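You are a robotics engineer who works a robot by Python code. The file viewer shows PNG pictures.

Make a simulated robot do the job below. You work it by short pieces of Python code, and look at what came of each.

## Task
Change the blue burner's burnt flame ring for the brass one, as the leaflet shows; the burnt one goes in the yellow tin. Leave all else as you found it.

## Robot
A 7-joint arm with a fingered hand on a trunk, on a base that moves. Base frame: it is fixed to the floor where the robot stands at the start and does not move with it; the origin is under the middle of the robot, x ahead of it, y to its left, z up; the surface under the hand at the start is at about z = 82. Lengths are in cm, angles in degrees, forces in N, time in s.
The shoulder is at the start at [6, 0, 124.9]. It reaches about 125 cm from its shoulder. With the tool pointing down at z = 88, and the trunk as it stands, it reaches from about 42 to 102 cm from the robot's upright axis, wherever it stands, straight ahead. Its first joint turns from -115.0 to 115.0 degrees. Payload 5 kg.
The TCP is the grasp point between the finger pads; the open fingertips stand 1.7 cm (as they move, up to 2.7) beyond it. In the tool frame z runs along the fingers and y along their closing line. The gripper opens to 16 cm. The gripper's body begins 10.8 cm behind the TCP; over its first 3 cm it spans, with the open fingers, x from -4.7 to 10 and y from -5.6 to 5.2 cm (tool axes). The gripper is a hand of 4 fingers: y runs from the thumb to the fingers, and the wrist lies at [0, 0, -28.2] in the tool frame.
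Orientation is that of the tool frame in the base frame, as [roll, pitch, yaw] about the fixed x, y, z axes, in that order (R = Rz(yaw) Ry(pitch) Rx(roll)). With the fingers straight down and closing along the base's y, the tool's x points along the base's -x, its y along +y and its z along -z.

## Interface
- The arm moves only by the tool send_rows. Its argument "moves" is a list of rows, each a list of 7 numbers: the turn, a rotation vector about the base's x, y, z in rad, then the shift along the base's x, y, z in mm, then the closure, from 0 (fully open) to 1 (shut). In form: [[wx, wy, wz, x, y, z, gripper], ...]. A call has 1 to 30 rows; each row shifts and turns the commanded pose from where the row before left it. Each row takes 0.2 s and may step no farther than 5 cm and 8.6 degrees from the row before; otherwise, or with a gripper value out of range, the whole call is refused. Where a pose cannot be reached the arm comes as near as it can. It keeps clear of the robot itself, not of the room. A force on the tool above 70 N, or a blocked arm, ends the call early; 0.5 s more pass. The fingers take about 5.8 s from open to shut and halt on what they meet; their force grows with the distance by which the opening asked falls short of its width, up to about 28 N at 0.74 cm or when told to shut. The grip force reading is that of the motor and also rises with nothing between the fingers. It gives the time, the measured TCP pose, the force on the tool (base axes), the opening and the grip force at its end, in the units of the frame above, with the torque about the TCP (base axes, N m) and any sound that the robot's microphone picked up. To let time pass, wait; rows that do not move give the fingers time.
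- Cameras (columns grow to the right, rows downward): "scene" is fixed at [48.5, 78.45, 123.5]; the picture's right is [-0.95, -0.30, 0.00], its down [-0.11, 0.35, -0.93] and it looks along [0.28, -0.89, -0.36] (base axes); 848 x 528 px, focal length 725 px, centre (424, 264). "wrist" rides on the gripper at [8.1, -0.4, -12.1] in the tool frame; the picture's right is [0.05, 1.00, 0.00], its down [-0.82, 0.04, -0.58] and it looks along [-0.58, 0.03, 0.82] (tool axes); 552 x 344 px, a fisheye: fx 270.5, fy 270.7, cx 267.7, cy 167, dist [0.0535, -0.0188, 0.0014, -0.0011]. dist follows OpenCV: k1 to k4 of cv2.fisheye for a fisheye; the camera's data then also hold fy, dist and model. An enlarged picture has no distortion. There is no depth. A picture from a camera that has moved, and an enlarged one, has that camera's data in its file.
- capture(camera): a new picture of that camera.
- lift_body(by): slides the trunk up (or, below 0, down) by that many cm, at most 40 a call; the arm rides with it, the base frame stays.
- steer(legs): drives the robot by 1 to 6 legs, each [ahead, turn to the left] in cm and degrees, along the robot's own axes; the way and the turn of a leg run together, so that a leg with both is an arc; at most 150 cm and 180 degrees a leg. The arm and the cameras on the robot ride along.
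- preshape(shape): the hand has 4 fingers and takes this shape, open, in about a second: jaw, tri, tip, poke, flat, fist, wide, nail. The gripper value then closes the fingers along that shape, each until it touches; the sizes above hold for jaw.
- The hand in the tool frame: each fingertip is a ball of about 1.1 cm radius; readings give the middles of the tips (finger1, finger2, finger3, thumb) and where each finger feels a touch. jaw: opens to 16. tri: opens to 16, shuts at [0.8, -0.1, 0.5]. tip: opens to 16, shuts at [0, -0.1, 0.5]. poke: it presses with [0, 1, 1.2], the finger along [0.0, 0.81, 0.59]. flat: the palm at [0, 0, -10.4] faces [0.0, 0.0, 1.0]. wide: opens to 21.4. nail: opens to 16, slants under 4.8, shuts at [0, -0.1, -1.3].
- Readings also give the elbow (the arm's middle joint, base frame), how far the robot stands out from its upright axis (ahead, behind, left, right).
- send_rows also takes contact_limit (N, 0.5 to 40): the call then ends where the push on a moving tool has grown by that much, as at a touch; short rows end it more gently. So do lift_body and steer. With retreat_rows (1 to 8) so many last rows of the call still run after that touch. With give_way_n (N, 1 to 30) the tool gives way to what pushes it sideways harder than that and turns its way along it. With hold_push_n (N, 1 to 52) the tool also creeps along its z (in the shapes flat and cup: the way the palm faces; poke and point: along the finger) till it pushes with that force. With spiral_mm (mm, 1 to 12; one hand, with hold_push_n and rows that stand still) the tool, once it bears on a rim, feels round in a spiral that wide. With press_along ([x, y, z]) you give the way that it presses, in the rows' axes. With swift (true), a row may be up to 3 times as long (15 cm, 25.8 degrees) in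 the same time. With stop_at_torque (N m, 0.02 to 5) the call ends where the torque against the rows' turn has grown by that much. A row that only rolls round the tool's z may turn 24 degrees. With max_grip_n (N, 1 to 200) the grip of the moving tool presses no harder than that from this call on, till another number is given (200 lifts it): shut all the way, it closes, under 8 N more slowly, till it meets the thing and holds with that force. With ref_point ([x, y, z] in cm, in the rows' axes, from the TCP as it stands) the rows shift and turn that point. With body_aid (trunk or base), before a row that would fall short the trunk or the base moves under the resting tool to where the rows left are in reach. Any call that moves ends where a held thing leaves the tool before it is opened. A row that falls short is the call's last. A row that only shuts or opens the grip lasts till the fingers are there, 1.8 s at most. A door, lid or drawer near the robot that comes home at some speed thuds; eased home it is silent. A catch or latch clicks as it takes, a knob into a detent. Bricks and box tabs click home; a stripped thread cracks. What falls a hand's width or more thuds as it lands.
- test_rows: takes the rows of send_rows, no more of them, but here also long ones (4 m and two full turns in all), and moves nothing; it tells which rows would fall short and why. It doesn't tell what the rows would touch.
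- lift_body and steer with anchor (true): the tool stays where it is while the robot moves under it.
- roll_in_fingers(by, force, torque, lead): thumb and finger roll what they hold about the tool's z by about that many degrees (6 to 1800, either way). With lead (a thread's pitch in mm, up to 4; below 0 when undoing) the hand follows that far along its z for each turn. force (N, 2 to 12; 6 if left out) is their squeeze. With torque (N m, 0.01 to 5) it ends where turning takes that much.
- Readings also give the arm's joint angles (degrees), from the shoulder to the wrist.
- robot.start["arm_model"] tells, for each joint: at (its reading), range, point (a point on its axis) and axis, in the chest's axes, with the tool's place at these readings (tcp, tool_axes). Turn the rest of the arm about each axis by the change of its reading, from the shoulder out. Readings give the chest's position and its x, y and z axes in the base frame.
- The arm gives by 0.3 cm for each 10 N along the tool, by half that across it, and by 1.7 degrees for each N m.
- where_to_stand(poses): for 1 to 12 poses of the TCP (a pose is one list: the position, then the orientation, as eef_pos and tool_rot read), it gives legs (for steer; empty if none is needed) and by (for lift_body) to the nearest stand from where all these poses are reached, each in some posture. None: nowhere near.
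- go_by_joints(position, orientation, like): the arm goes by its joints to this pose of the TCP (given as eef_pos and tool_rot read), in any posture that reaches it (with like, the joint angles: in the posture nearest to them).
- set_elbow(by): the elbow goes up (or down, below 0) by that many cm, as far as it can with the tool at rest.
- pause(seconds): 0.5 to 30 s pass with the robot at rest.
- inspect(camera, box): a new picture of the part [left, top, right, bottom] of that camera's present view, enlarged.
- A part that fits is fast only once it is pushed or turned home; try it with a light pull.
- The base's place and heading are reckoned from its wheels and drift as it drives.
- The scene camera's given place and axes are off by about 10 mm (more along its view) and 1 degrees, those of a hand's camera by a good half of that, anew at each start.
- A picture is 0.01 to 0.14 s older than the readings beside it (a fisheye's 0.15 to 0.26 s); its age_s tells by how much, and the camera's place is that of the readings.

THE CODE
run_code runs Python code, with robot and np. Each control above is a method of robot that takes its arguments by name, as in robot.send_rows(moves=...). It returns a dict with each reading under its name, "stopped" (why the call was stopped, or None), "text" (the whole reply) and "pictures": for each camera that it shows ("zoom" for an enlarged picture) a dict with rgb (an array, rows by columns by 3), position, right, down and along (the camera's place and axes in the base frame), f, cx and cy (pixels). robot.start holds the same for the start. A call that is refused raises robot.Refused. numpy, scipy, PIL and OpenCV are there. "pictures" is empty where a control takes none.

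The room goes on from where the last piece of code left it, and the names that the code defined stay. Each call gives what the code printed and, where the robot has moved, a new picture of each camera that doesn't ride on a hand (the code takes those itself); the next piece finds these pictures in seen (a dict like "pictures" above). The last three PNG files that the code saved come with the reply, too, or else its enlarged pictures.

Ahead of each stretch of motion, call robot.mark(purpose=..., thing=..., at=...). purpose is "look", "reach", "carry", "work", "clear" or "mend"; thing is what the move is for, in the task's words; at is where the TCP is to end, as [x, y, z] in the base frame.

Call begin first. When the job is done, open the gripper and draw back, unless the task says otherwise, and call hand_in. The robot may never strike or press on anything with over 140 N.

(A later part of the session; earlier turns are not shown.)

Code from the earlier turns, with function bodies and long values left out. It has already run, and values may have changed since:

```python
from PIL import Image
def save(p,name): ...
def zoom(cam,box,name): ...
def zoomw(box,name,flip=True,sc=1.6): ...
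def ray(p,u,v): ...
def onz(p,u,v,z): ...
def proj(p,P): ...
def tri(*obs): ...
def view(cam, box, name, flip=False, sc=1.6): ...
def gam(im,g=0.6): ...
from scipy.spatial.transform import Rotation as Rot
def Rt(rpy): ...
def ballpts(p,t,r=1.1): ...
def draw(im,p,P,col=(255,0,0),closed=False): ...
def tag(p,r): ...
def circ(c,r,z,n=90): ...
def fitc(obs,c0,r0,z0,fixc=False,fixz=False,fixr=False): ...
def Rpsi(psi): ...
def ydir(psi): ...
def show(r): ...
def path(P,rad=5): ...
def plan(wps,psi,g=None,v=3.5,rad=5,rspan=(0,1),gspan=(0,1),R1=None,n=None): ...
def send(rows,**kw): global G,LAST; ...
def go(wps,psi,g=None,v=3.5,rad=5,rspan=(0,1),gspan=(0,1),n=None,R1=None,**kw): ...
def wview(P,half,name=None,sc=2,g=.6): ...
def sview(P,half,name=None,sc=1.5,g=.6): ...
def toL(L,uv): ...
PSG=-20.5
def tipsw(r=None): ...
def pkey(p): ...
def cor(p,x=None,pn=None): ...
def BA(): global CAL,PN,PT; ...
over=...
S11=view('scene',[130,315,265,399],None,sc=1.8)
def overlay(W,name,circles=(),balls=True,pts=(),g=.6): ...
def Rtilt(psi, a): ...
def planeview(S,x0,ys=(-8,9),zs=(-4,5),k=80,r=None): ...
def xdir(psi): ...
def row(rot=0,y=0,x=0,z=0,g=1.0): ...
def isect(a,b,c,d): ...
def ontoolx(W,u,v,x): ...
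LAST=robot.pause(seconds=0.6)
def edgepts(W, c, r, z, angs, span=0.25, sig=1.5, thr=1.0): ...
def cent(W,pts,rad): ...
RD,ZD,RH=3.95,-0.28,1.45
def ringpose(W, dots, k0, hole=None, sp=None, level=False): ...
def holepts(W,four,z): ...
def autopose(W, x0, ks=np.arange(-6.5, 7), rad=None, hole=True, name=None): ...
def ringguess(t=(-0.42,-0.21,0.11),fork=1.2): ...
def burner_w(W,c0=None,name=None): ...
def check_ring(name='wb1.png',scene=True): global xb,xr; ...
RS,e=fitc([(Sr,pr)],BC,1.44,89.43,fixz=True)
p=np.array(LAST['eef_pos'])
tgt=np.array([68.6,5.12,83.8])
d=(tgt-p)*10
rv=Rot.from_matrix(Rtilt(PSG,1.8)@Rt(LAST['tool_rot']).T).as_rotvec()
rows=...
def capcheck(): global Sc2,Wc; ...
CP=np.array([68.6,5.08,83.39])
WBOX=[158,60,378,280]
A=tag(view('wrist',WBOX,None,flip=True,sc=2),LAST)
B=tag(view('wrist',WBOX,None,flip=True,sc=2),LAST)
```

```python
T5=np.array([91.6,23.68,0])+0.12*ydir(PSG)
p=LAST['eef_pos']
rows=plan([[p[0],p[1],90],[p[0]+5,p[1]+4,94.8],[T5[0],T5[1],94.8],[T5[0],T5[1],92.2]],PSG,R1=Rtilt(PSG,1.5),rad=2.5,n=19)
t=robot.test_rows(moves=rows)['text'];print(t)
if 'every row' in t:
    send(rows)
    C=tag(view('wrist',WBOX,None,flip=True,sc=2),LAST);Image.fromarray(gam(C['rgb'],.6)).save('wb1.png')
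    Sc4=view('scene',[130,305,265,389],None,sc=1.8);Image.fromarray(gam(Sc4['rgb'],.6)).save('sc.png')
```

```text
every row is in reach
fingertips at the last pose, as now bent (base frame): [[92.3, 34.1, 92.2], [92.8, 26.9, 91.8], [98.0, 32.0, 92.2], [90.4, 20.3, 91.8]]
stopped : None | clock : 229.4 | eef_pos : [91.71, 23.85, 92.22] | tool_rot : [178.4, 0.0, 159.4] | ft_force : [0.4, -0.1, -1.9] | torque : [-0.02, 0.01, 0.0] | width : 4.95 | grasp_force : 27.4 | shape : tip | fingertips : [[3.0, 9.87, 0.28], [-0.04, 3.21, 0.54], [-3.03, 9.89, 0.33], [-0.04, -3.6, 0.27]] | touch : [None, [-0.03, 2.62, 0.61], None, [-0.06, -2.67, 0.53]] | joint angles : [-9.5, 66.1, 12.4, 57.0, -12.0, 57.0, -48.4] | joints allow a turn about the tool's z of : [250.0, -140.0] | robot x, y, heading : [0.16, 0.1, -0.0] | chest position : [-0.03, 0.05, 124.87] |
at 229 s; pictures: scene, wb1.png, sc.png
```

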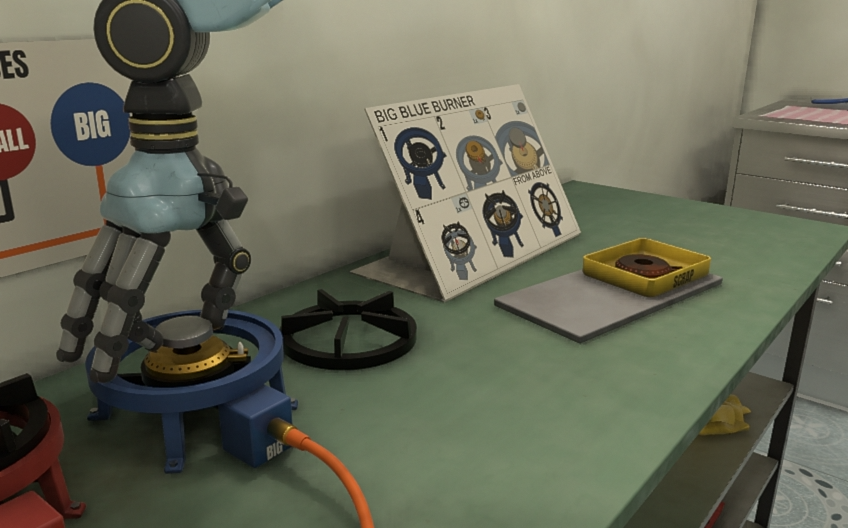

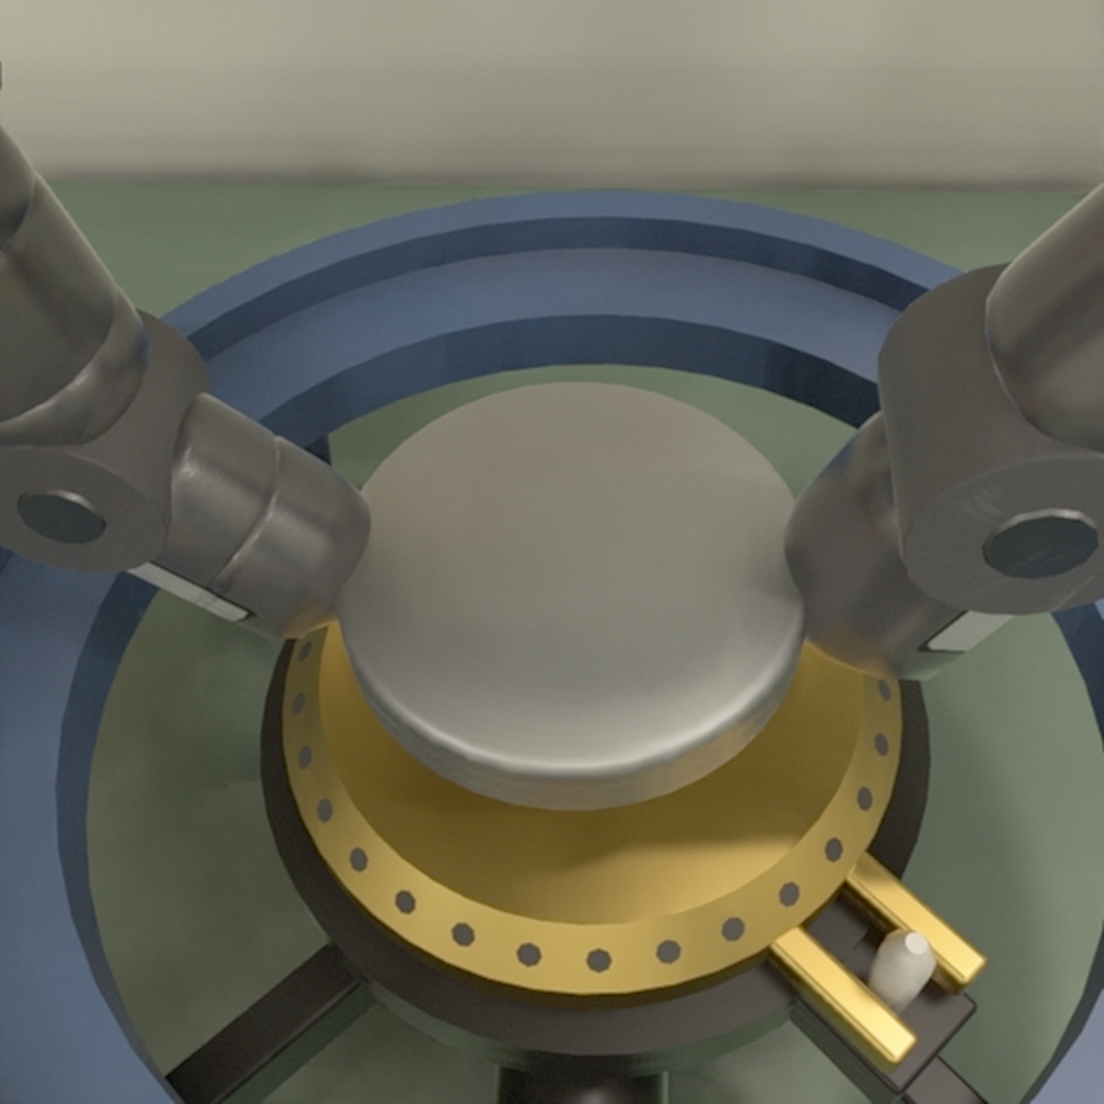

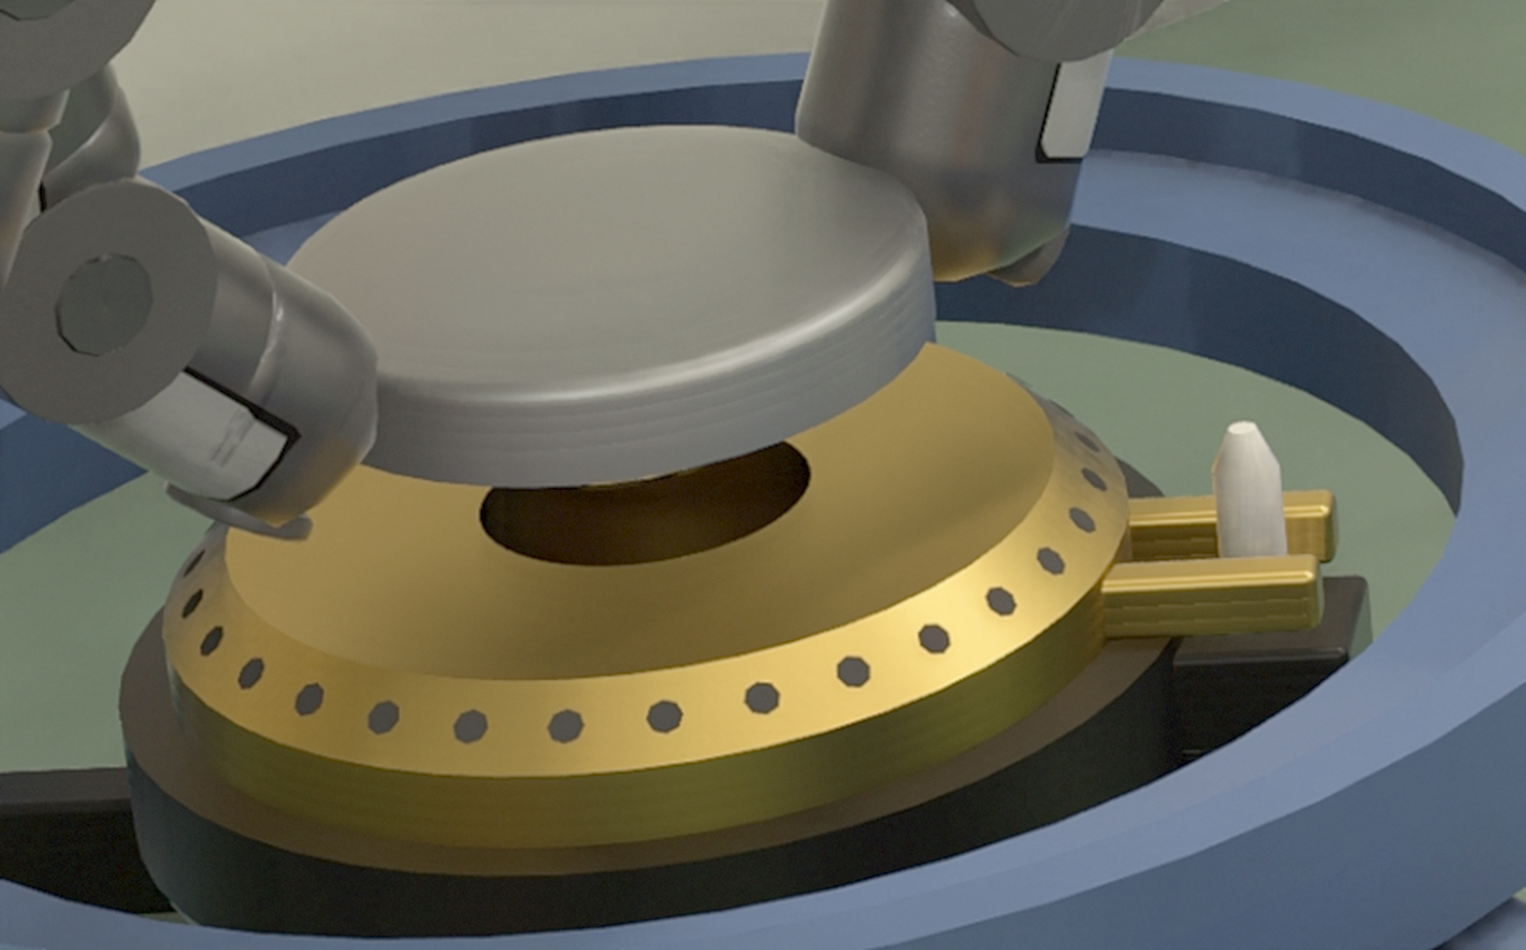

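```python
def capoff(C,S,guess):
    x=autopose(C,[91.65,23.62,89.33,0,0,-154.9],ks=np.arange(-9.5,2),hole=False)
    q=cor(C);o=q['position'];c=o+(x[:3]-o)*3.91/RD
    C2=dict(C);C2['position']=np.array(C['position'])+(np.r_[RS[:2],89.43]-c)
    g=np.array(guess,float);gs=g.copy();gw=g.copy()
    for span in (.28,.08):
        ps=edgepts(S,gs,2.79,gs[2],np.arange(84,196,6),span=span,thr=.8)
        pw=edgepts(C2,gw,2.79,gw[2],np.arange(100,222,6),span=span,thr=.8)
        xs,e1=fitc([(S,ps)],gs,2.79,gs[2],fixr=True,fixz=True);xw,e2=fitc([(C2,pw)],gw,2.79,gw[2],fixr=True,fixz=True)
        gs[:2]=xs[:2];gw[:2]=xw[:2]
    xj,e=fitc([(S,ps),(C2,pw)],g,2.79,g[2],fixr=True);xf,ef=fitc([(S,ps),(C2,pw)],g,2.79,g[2])
    print(xs,e1,xw,e2,'joint',xj,e,'free r',xf,ef)
    d=np.r_[xj[:2]-RS[:2],xj[3]-89.43];print('cap off',d)
    im=gam(S['rgb'],.6).copy();draw(im,cor(S),circ(xj,2.79,xj[3]),(0,255,255));Image.fromarray(im).save('sc.png')
    im=gam(C['rgb'],.6).copy();draw(im,cor(C2),circ(xj,2.79,xj[3]),(0,255,255));draw(im,cor(C2),circ(xj,2.79,xj[3]+.8),(255,0,0));Image.fromarray(im).save('wb1.png')
    return d
dc=capoff(C,Sc4,[91.7,23.8,90.95])
```

```text
world [91.71, 23.49, 89.37, -0.03, -0.3, 205.2, 12.0] tool [-0.13 -0.42  2.83] axis(tool) [0.3 1.5] fork(tool) -41.1 rms 0.07
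world [91.71, 23.49, 89.37, -0.03, -0.3, 205.2, 12.0] tool [-0.13 -0.42  2.83] axis(tool) [0.3 1.5] fork(tool) -41.1 rms 0.07
[91.63 23.82  2.79 90.95] 0.011 [91.88 23.71  2.79 90.95] 0.041 joint [91.92 23.67  2.79 90.8 ] 0.049 free r [91.97 23.65  2.84 90.8 ] 0.048
cap off [ 0.35 -0.01  1.37]
at 229 s; pictures: sc.png, wb1.png
```

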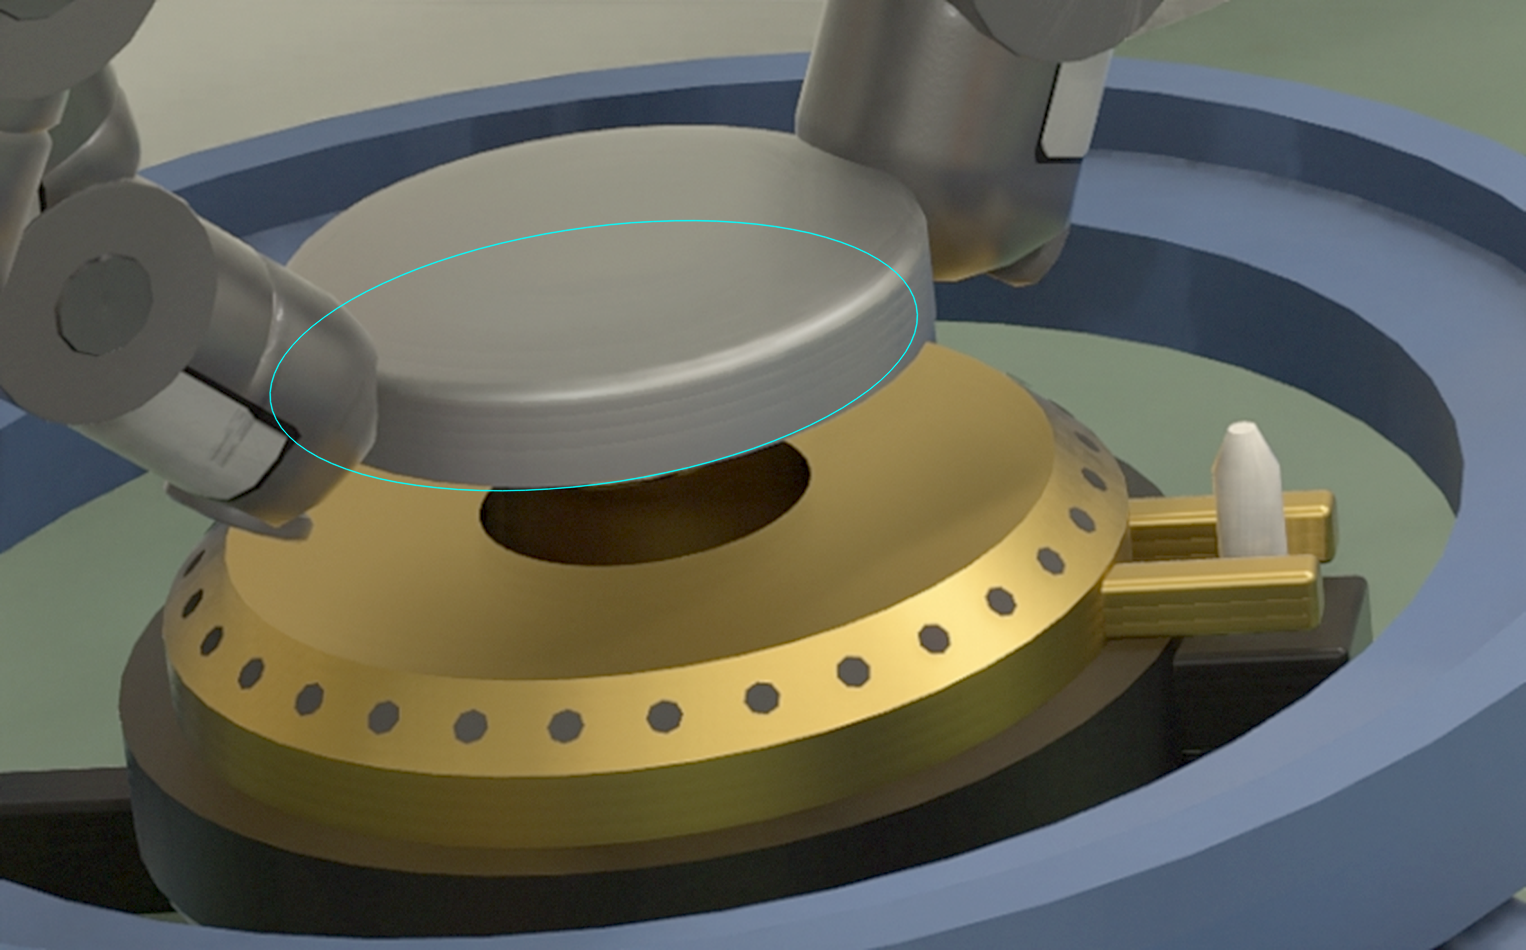

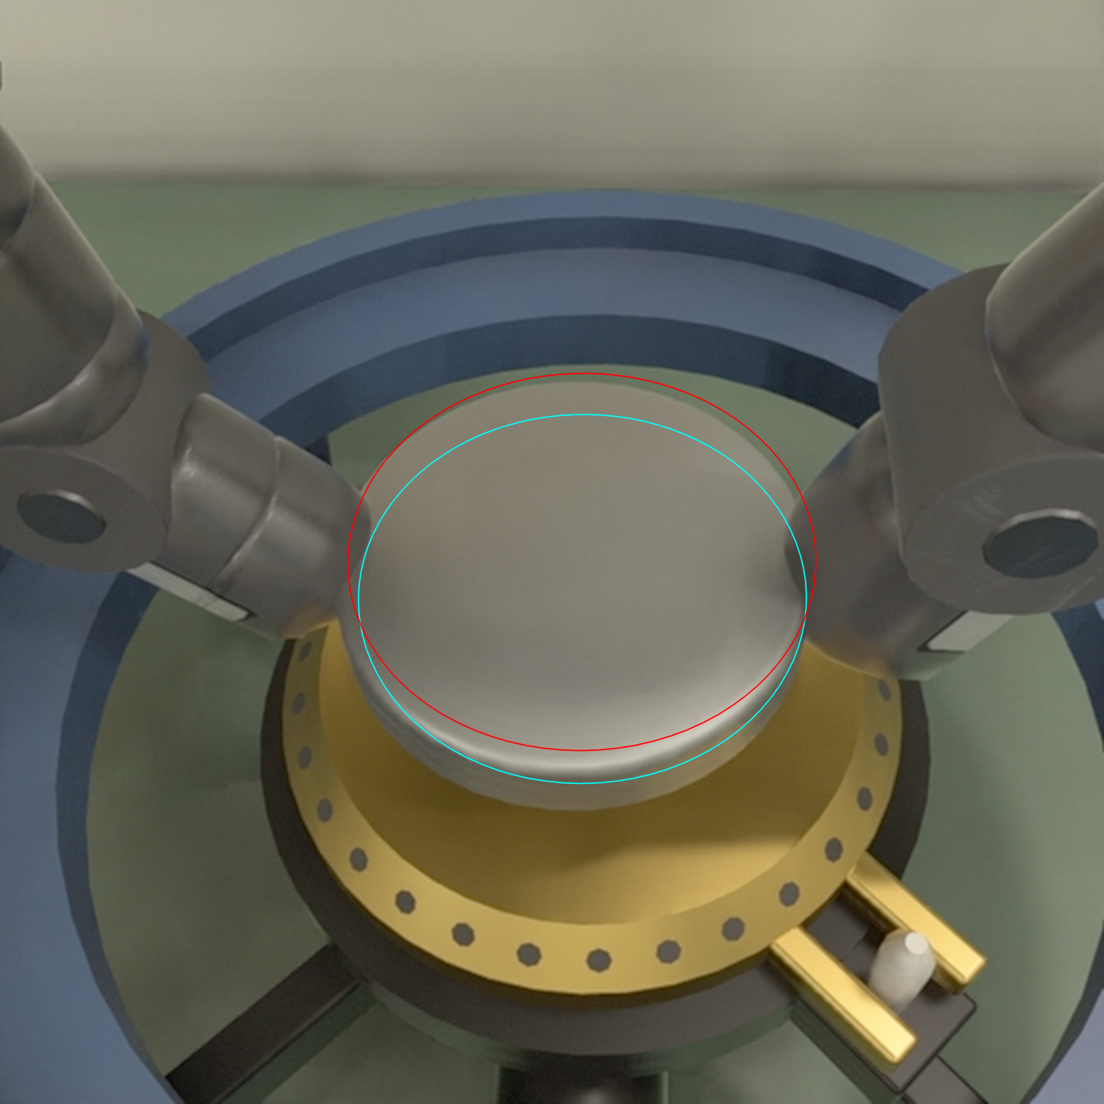

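```python
def chroma(W):
    im=W['rgb'].astype(float);c=np.clip((im[:,:,0]-im[:,:,2])/(im.sum(2)+20)*500,0,255).astype(np.uint8)
    V=dict(W);V['rgb']=np.stack([c]*3,2);return V
def capoff(C,S,guess):
    x=autopose(C,[91.65,23.62,89.33,0,0,-154.9],ks=np.arange(-9.5,2),hole=False)
    q=cor(C);o=q['position'];c=o+(x[:3]-o)*3.91/RD
    C2=dict(C);C2['position']=np.array(C['position'])+(np.r_[RS[:2],89.43]-c)
    g=np.array(guess,float);gs=g.copy();gw=g.copy()
    for span in (.28,.08):
        ps=edgepts(S,gs,2.79,gs[2],np.r_[84:112:4,152:204:4],span=span,thr=.8)
        pw=edgepts(chroma(C2),gw,2.79,gw[2],np.arange(100,222,6),span=span,thr=.8)
        xs,e1=fitc([(S,ps)],gs,2.79,gs[2],fixr=True,fixz=True);xw,e2=fitc([(C2,pw)],gw,2.79,gw[2],fixr=True,fixz=True)
        gs[:2]=xs[:2];gw[:2]=xw[:2]
    xj,e=fitc([(S,ps),(C2,pw)],g,2.79,g[2],fixr=True);xf,ef=fitc([(S,ps),(C2,pw)],g,2.79,g[2])
    print(xs,e1,xw,e2,'joint',xj,e,'free r',xf,ef)
    d=np.r_[xj[:2]-RS[:2],xj[3]-89.43];print('cap off',d)
    im=gam(S['rgb'],.6).copy();draw(im,cor(S),circ(xj,2.79,xj[3]),(0,255,255));draw(im,cor(S),circ(xj,2.79,xj[3]+.8),(255,0,0));Image.fromarray(im).save('sc.png')
    im=gam(C['rgb'],.6).copy();draw(im,cor(C2),circ(xj,2.79,xj[3]),(0,255,255));draw(im,cor(C2),circ(xj,2.79,xj[3]+.8),(255,0,0));Image.fromarray(im).save('wb1.png')
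    return d
dc=capoff(C,Sc4,[91.62,23.85,90.95])
```

```text
world [91.71, 23.49, 89.37, -0.03, -0.3, 205.2, 12.0] tool [-0.13 -0.42  2.83] axis(tool) [0.3 1.5] fork(tool) -41.1 rms 0.07
world [91.71, 23.49, 89.37, -0.03, -0.3, 205.2, 12.0] tool [-0.13 -0.42  2.83] axis(tool) [0.3 1.5] fork(tool) -41.1 rms 0.07
[91.64 23.82  2.79 90.95] 0.01 [91.57 23.88  2.79 90.95] 0.004 joint [91.56 23.89  2.79 91.  ] 0.011 free r [91.56 23.89  2.79 91.  ] 0.011
cap off [-0.02  0.2   1.57]
at 229 s; pictures: sc.png, wb1.png
```

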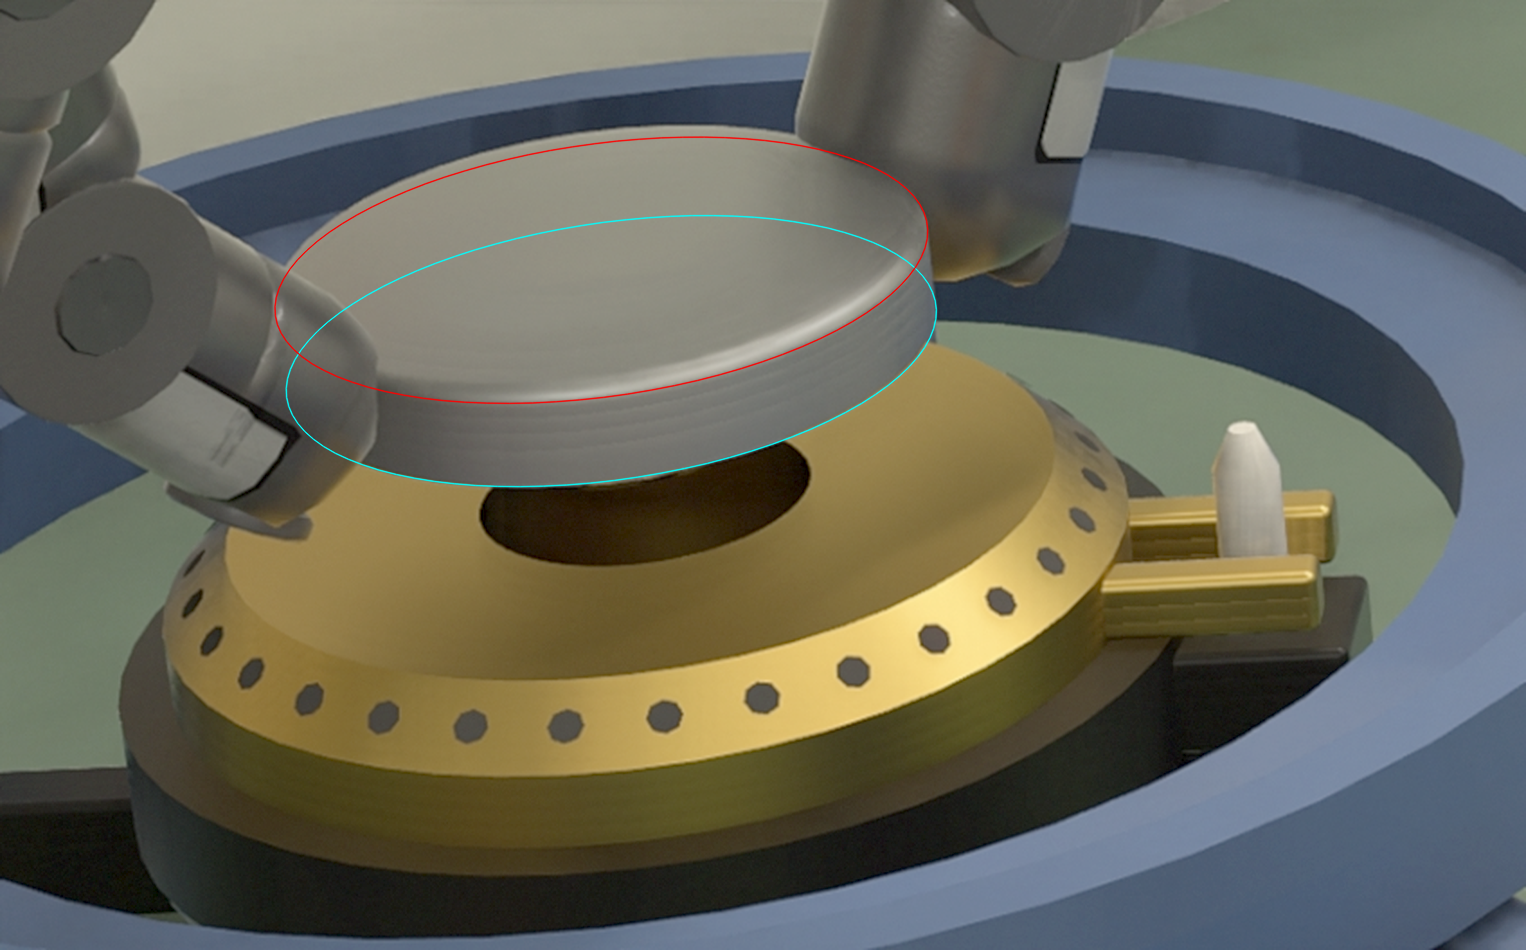

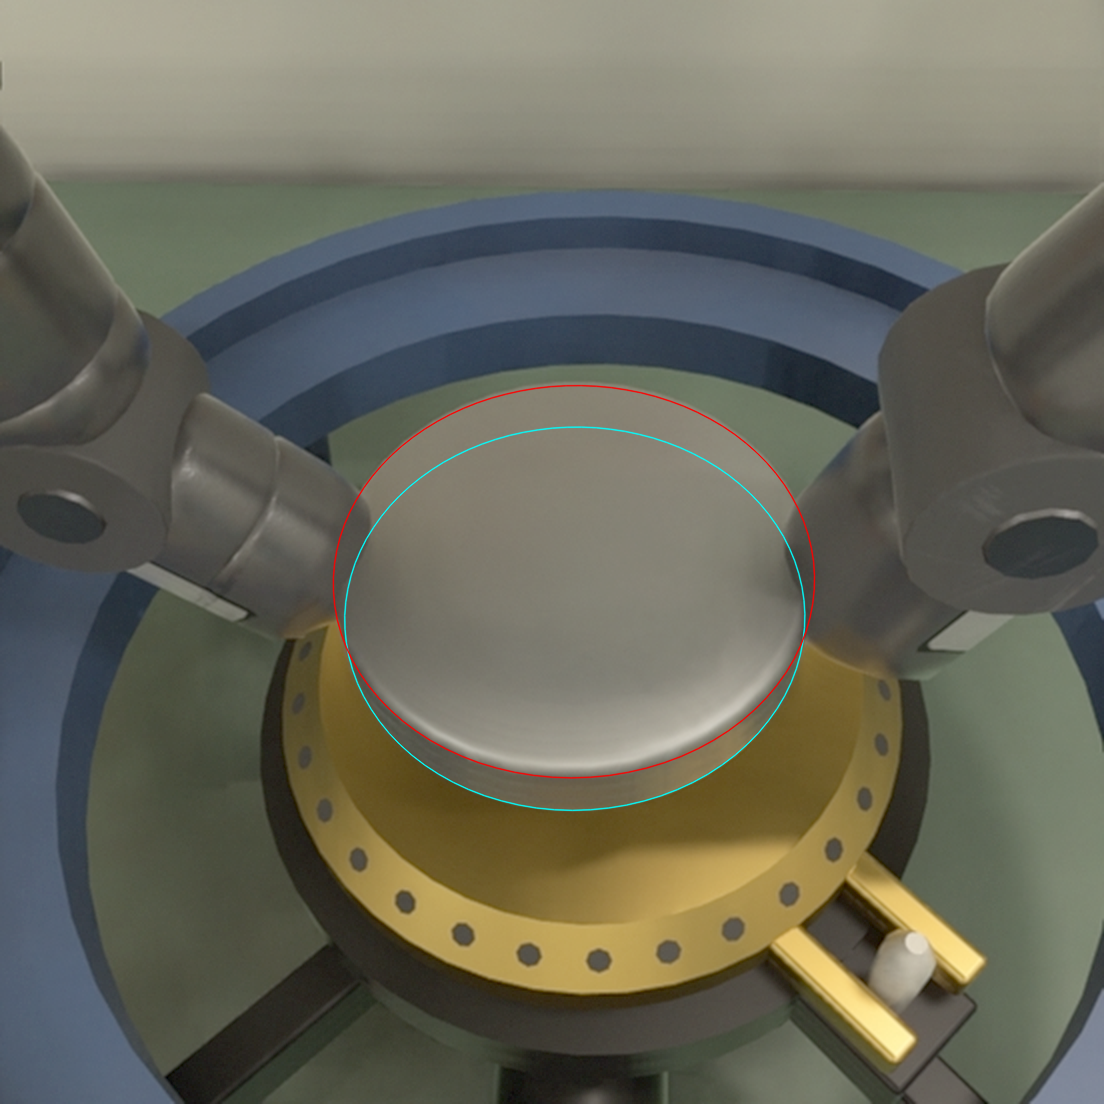

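```python
send([[0,0,0,0.1,-1.1,-2,1.0],[0,0,0,0.1,-0.9,-2.5,1.0],[0,0,0,0,0,-2,1.0]]+[[0,0,0,0,0,-1.2,1.0]]*5,contact_limit=4)
C=tag(view('wrist',WBOX,None,flip=True,sc=2),LAST)
Sc4=view('scene',[130,305,265,389],None,sc=1.8)
dc=capoff(C,Sc4,[91.58,23.68,LAST['eef_pos'][2]-1.22])
```

```text
stopped : stopped in row 8: the force on the tool changed by as much as was asked; the commanded pose now lies on the row's line, as far along as the tool got | clock : 231.7 | eef_pos : [91.69, 23.63, 91.26] | tool_rot : [178.3, 0.0, 159.4] | ft_force : [0.9, -0.2, -1.8] | torque : [0.01, 0.03, -0.01] | width : 4.94 | grasp_force : 27.8 | shape : tip | fingertips : [[3.0, 9.87, 0.28], [-0.04, 3.21, 0.54], [-3.03, 9.89, 0.33], [-0.04, -3.6, 0.27]] | touch : [None, [-0.03, 2.66, 0.67], None, [-0.02, -2.69, 0.56]] | joint angles : [-9.3, 66.9, 12.4, 56.9, -12.1, 56.3, -48.5] | joints allow a turn about the tool's z of : [250.0, -140.0] | robot x, y, heading : [0.16, 0.1, -0.0] | chest position : [-0.02, 0.05, 124.87] | stopped in row 8 : the force on the tool changed by as much as was asked; the commanded pose now lies on the row's line, as far along as the tool got | 
world [91.66, 23.56, 89.3, -0.04, -0.19, 205.1, 12.0] tool [-0.   -0.13  1.95] axis(tool) [0.2 1.7] fork(tool) -41.0 rms 0.08
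world [91.66, 23.56, 89.3, -0.04, -0.19, 205.1, 12.0] tool [-0.   -0.13  1.95] axis(tool) [0.2 1.7] fork(tool) -41.0 rms 0.08
[91.48 23.83  2.79 90.04] 0.003 [91.57 23.67  2.79 90.04] 0.006 joint [91.61 23.66  2.79 89.94] 0.003 free r [91.61 23.66  2.79 89.94] 0.003
cap off [ 0.03 -0.02  0.51]
at 232 s; pictures: scene, sc.png, wb1.png
```

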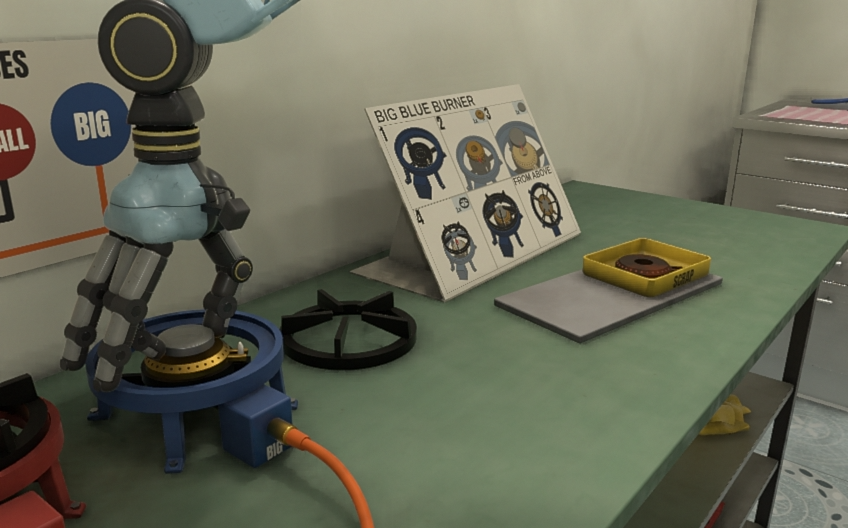

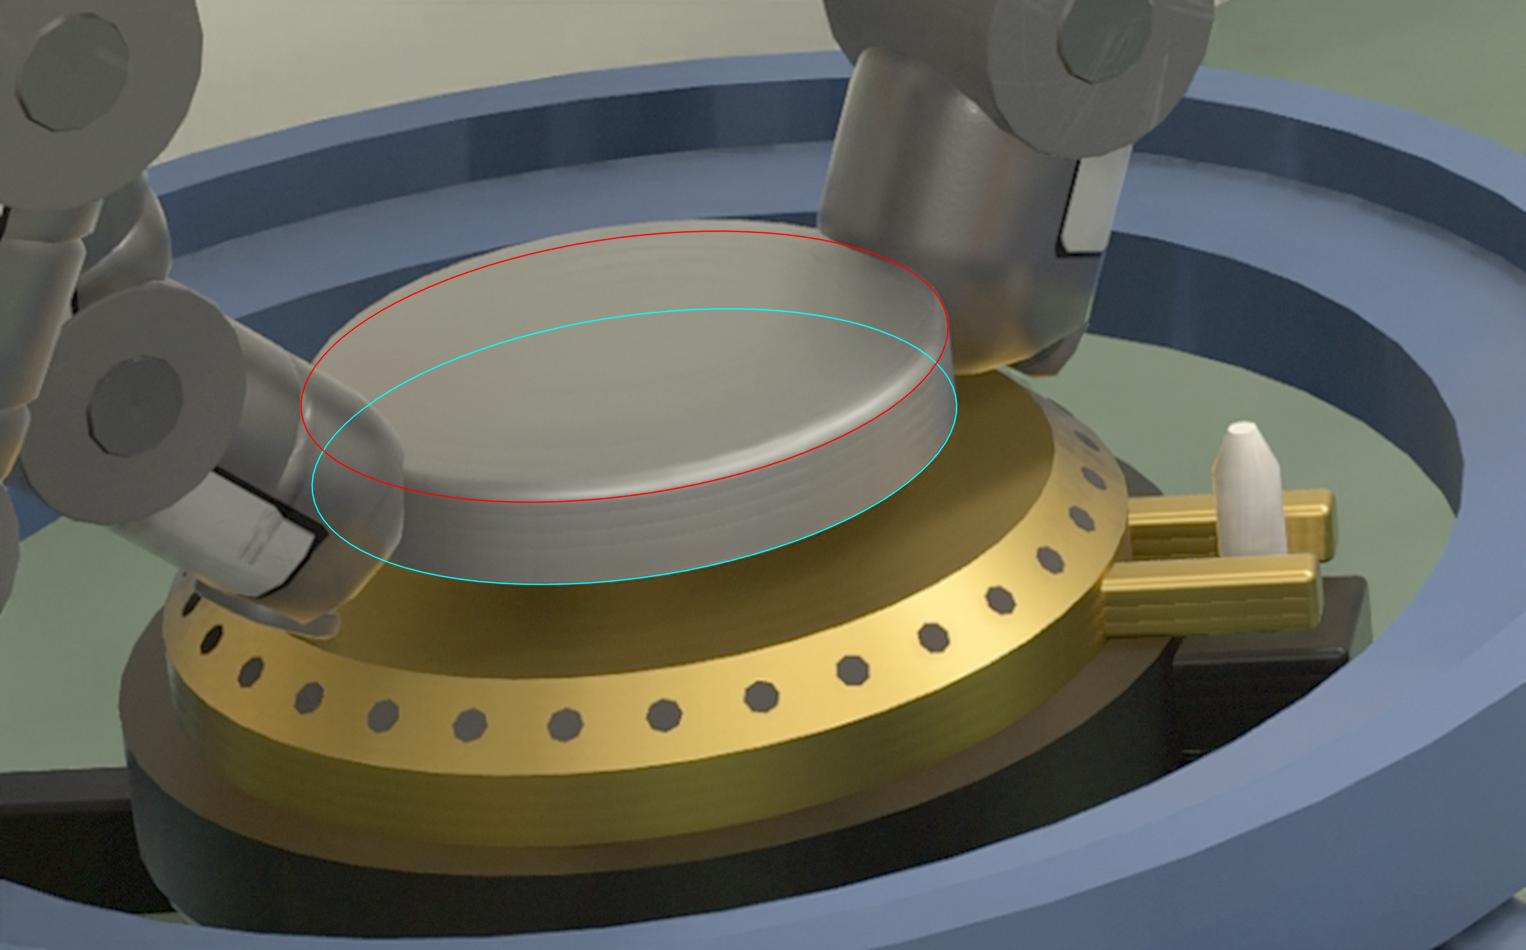

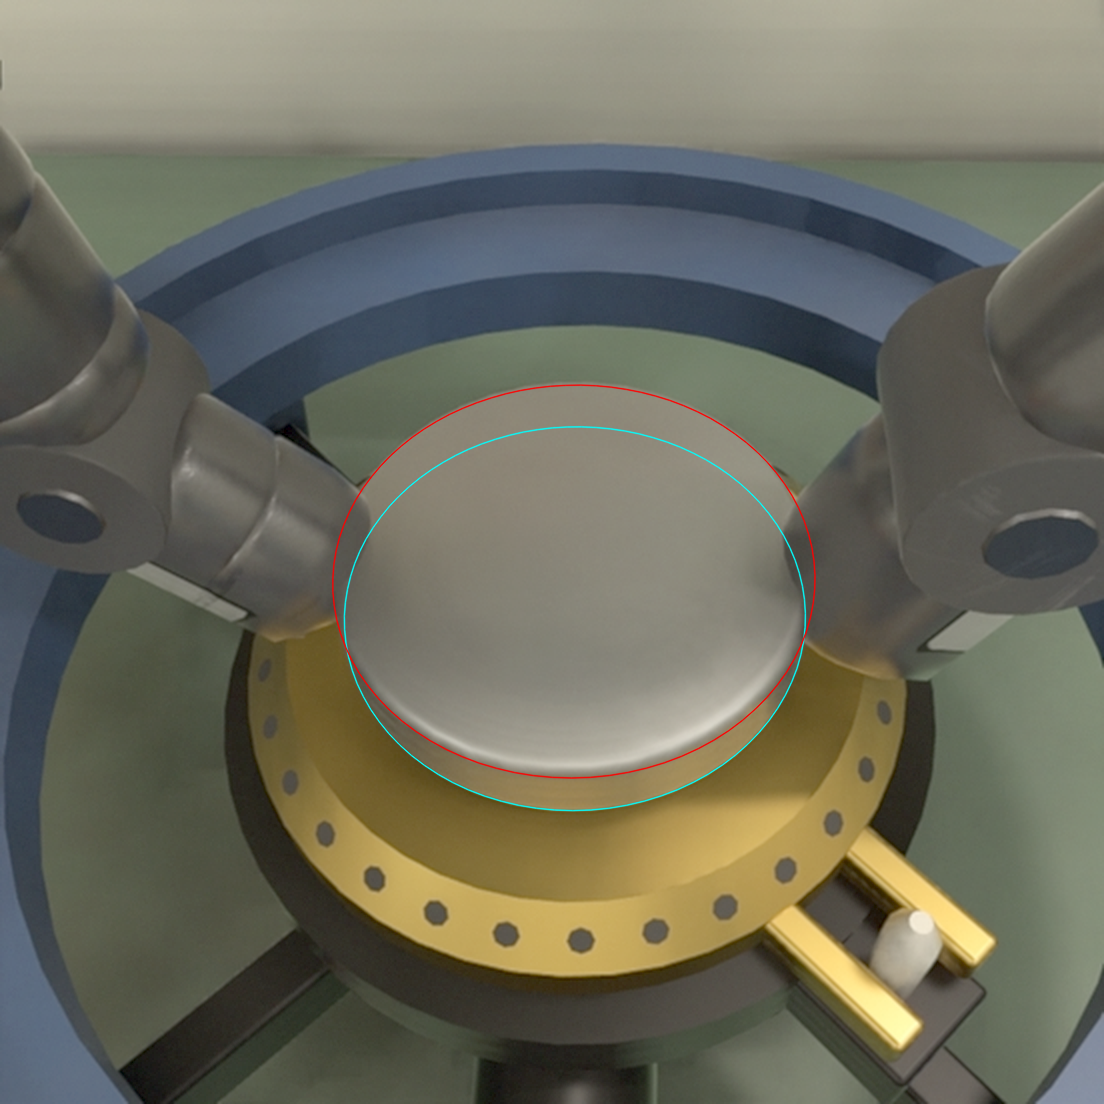

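```python
robot.mark(purpose='clear',thing='burner cap',at=[91.7,23.6,91.3])
send([[0,0,0,0,0,0,0.57]])
C=tag(view('wrist',WBOX,None,flip=True,sc=2),LAST)
Sc4=view('scene',[130,305,265,389],None,sc=1.8)
try: dc=capoff(C,Sc4,[91.58,23.68,89.45])
except Exception as e: print(e)
Sx=view('scene',[130,315,265,399],None,sc=1.8);over(S11,Sx,'ov.png')
Sg=sview([83.3,1.8,84],85,'sg.png',sc=1.8,g=.5)
print({k:np.round(v,2).tolist() for k,v in PT.items()})
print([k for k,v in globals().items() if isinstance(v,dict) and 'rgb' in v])
```

```text
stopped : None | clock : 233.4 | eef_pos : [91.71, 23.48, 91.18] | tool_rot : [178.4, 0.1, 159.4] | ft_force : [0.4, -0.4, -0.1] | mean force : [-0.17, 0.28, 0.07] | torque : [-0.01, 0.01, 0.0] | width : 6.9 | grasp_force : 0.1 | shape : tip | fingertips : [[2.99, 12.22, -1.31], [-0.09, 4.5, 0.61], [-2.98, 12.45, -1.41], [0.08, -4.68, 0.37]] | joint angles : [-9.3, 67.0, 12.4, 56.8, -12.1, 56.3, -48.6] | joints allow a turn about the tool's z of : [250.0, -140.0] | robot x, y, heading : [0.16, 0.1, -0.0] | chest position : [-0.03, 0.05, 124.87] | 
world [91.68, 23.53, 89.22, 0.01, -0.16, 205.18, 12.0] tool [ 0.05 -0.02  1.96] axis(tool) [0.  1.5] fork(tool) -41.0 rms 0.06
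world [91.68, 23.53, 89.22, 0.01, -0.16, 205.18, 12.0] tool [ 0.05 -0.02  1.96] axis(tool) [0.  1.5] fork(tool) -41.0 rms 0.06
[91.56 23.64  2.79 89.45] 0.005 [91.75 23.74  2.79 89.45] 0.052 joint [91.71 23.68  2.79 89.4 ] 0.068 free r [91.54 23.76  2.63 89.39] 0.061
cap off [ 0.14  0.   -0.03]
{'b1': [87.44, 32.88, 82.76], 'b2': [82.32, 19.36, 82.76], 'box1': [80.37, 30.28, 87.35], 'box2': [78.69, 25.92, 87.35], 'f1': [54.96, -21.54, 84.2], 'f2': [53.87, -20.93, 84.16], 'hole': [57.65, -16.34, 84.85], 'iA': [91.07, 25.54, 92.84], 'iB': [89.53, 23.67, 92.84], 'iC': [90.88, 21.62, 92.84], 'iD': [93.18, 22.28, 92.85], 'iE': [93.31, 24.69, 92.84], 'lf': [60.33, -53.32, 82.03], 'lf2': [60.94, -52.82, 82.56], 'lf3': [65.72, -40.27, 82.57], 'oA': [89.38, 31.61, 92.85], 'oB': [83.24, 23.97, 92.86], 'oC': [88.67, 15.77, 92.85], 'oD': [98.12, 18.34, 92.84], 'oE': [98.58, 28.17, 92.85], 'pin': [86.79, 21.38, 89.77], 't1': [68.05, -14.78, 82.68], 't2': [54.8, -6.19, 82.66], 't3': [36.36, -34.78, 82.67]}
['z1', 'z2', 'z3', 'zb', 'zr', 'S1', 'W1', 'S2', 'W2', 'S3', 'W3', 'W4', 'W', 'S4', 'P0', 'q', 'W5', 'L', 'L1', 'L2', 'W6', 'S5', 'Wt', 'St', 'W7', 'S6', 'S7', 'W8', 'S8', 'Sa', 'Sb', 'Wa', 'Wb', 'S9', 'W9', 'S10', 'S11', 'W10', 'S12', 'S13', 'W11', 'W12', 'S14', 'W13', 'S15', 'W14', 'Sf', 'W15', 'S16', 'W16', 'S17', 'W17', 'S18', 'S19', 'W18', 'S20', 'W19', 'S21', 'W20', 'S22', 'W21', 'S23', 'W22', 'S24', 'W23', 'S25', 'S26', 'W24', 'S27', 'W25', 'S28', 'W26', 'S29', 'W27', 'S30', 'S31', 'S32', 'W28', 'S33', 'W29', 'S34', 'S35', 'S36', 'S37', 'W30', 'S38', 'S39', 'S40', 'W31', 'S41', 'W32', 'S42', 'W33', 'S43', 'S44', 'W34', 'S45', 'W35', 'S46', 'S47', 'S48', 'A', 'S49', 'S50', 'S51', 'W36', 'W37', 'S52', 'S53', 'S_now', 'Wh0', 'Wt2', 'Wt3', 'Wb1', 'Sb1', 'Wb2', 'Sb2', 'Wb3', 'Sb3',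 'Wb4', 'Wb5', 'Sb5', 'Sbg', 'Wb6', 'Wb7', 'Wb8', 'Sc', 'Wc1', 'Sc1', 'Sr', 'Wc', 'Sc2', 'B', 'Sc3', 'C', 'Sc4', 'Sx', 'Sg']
at 233 s; pictures: scene, wb1.png, ov.png, sg.png
```

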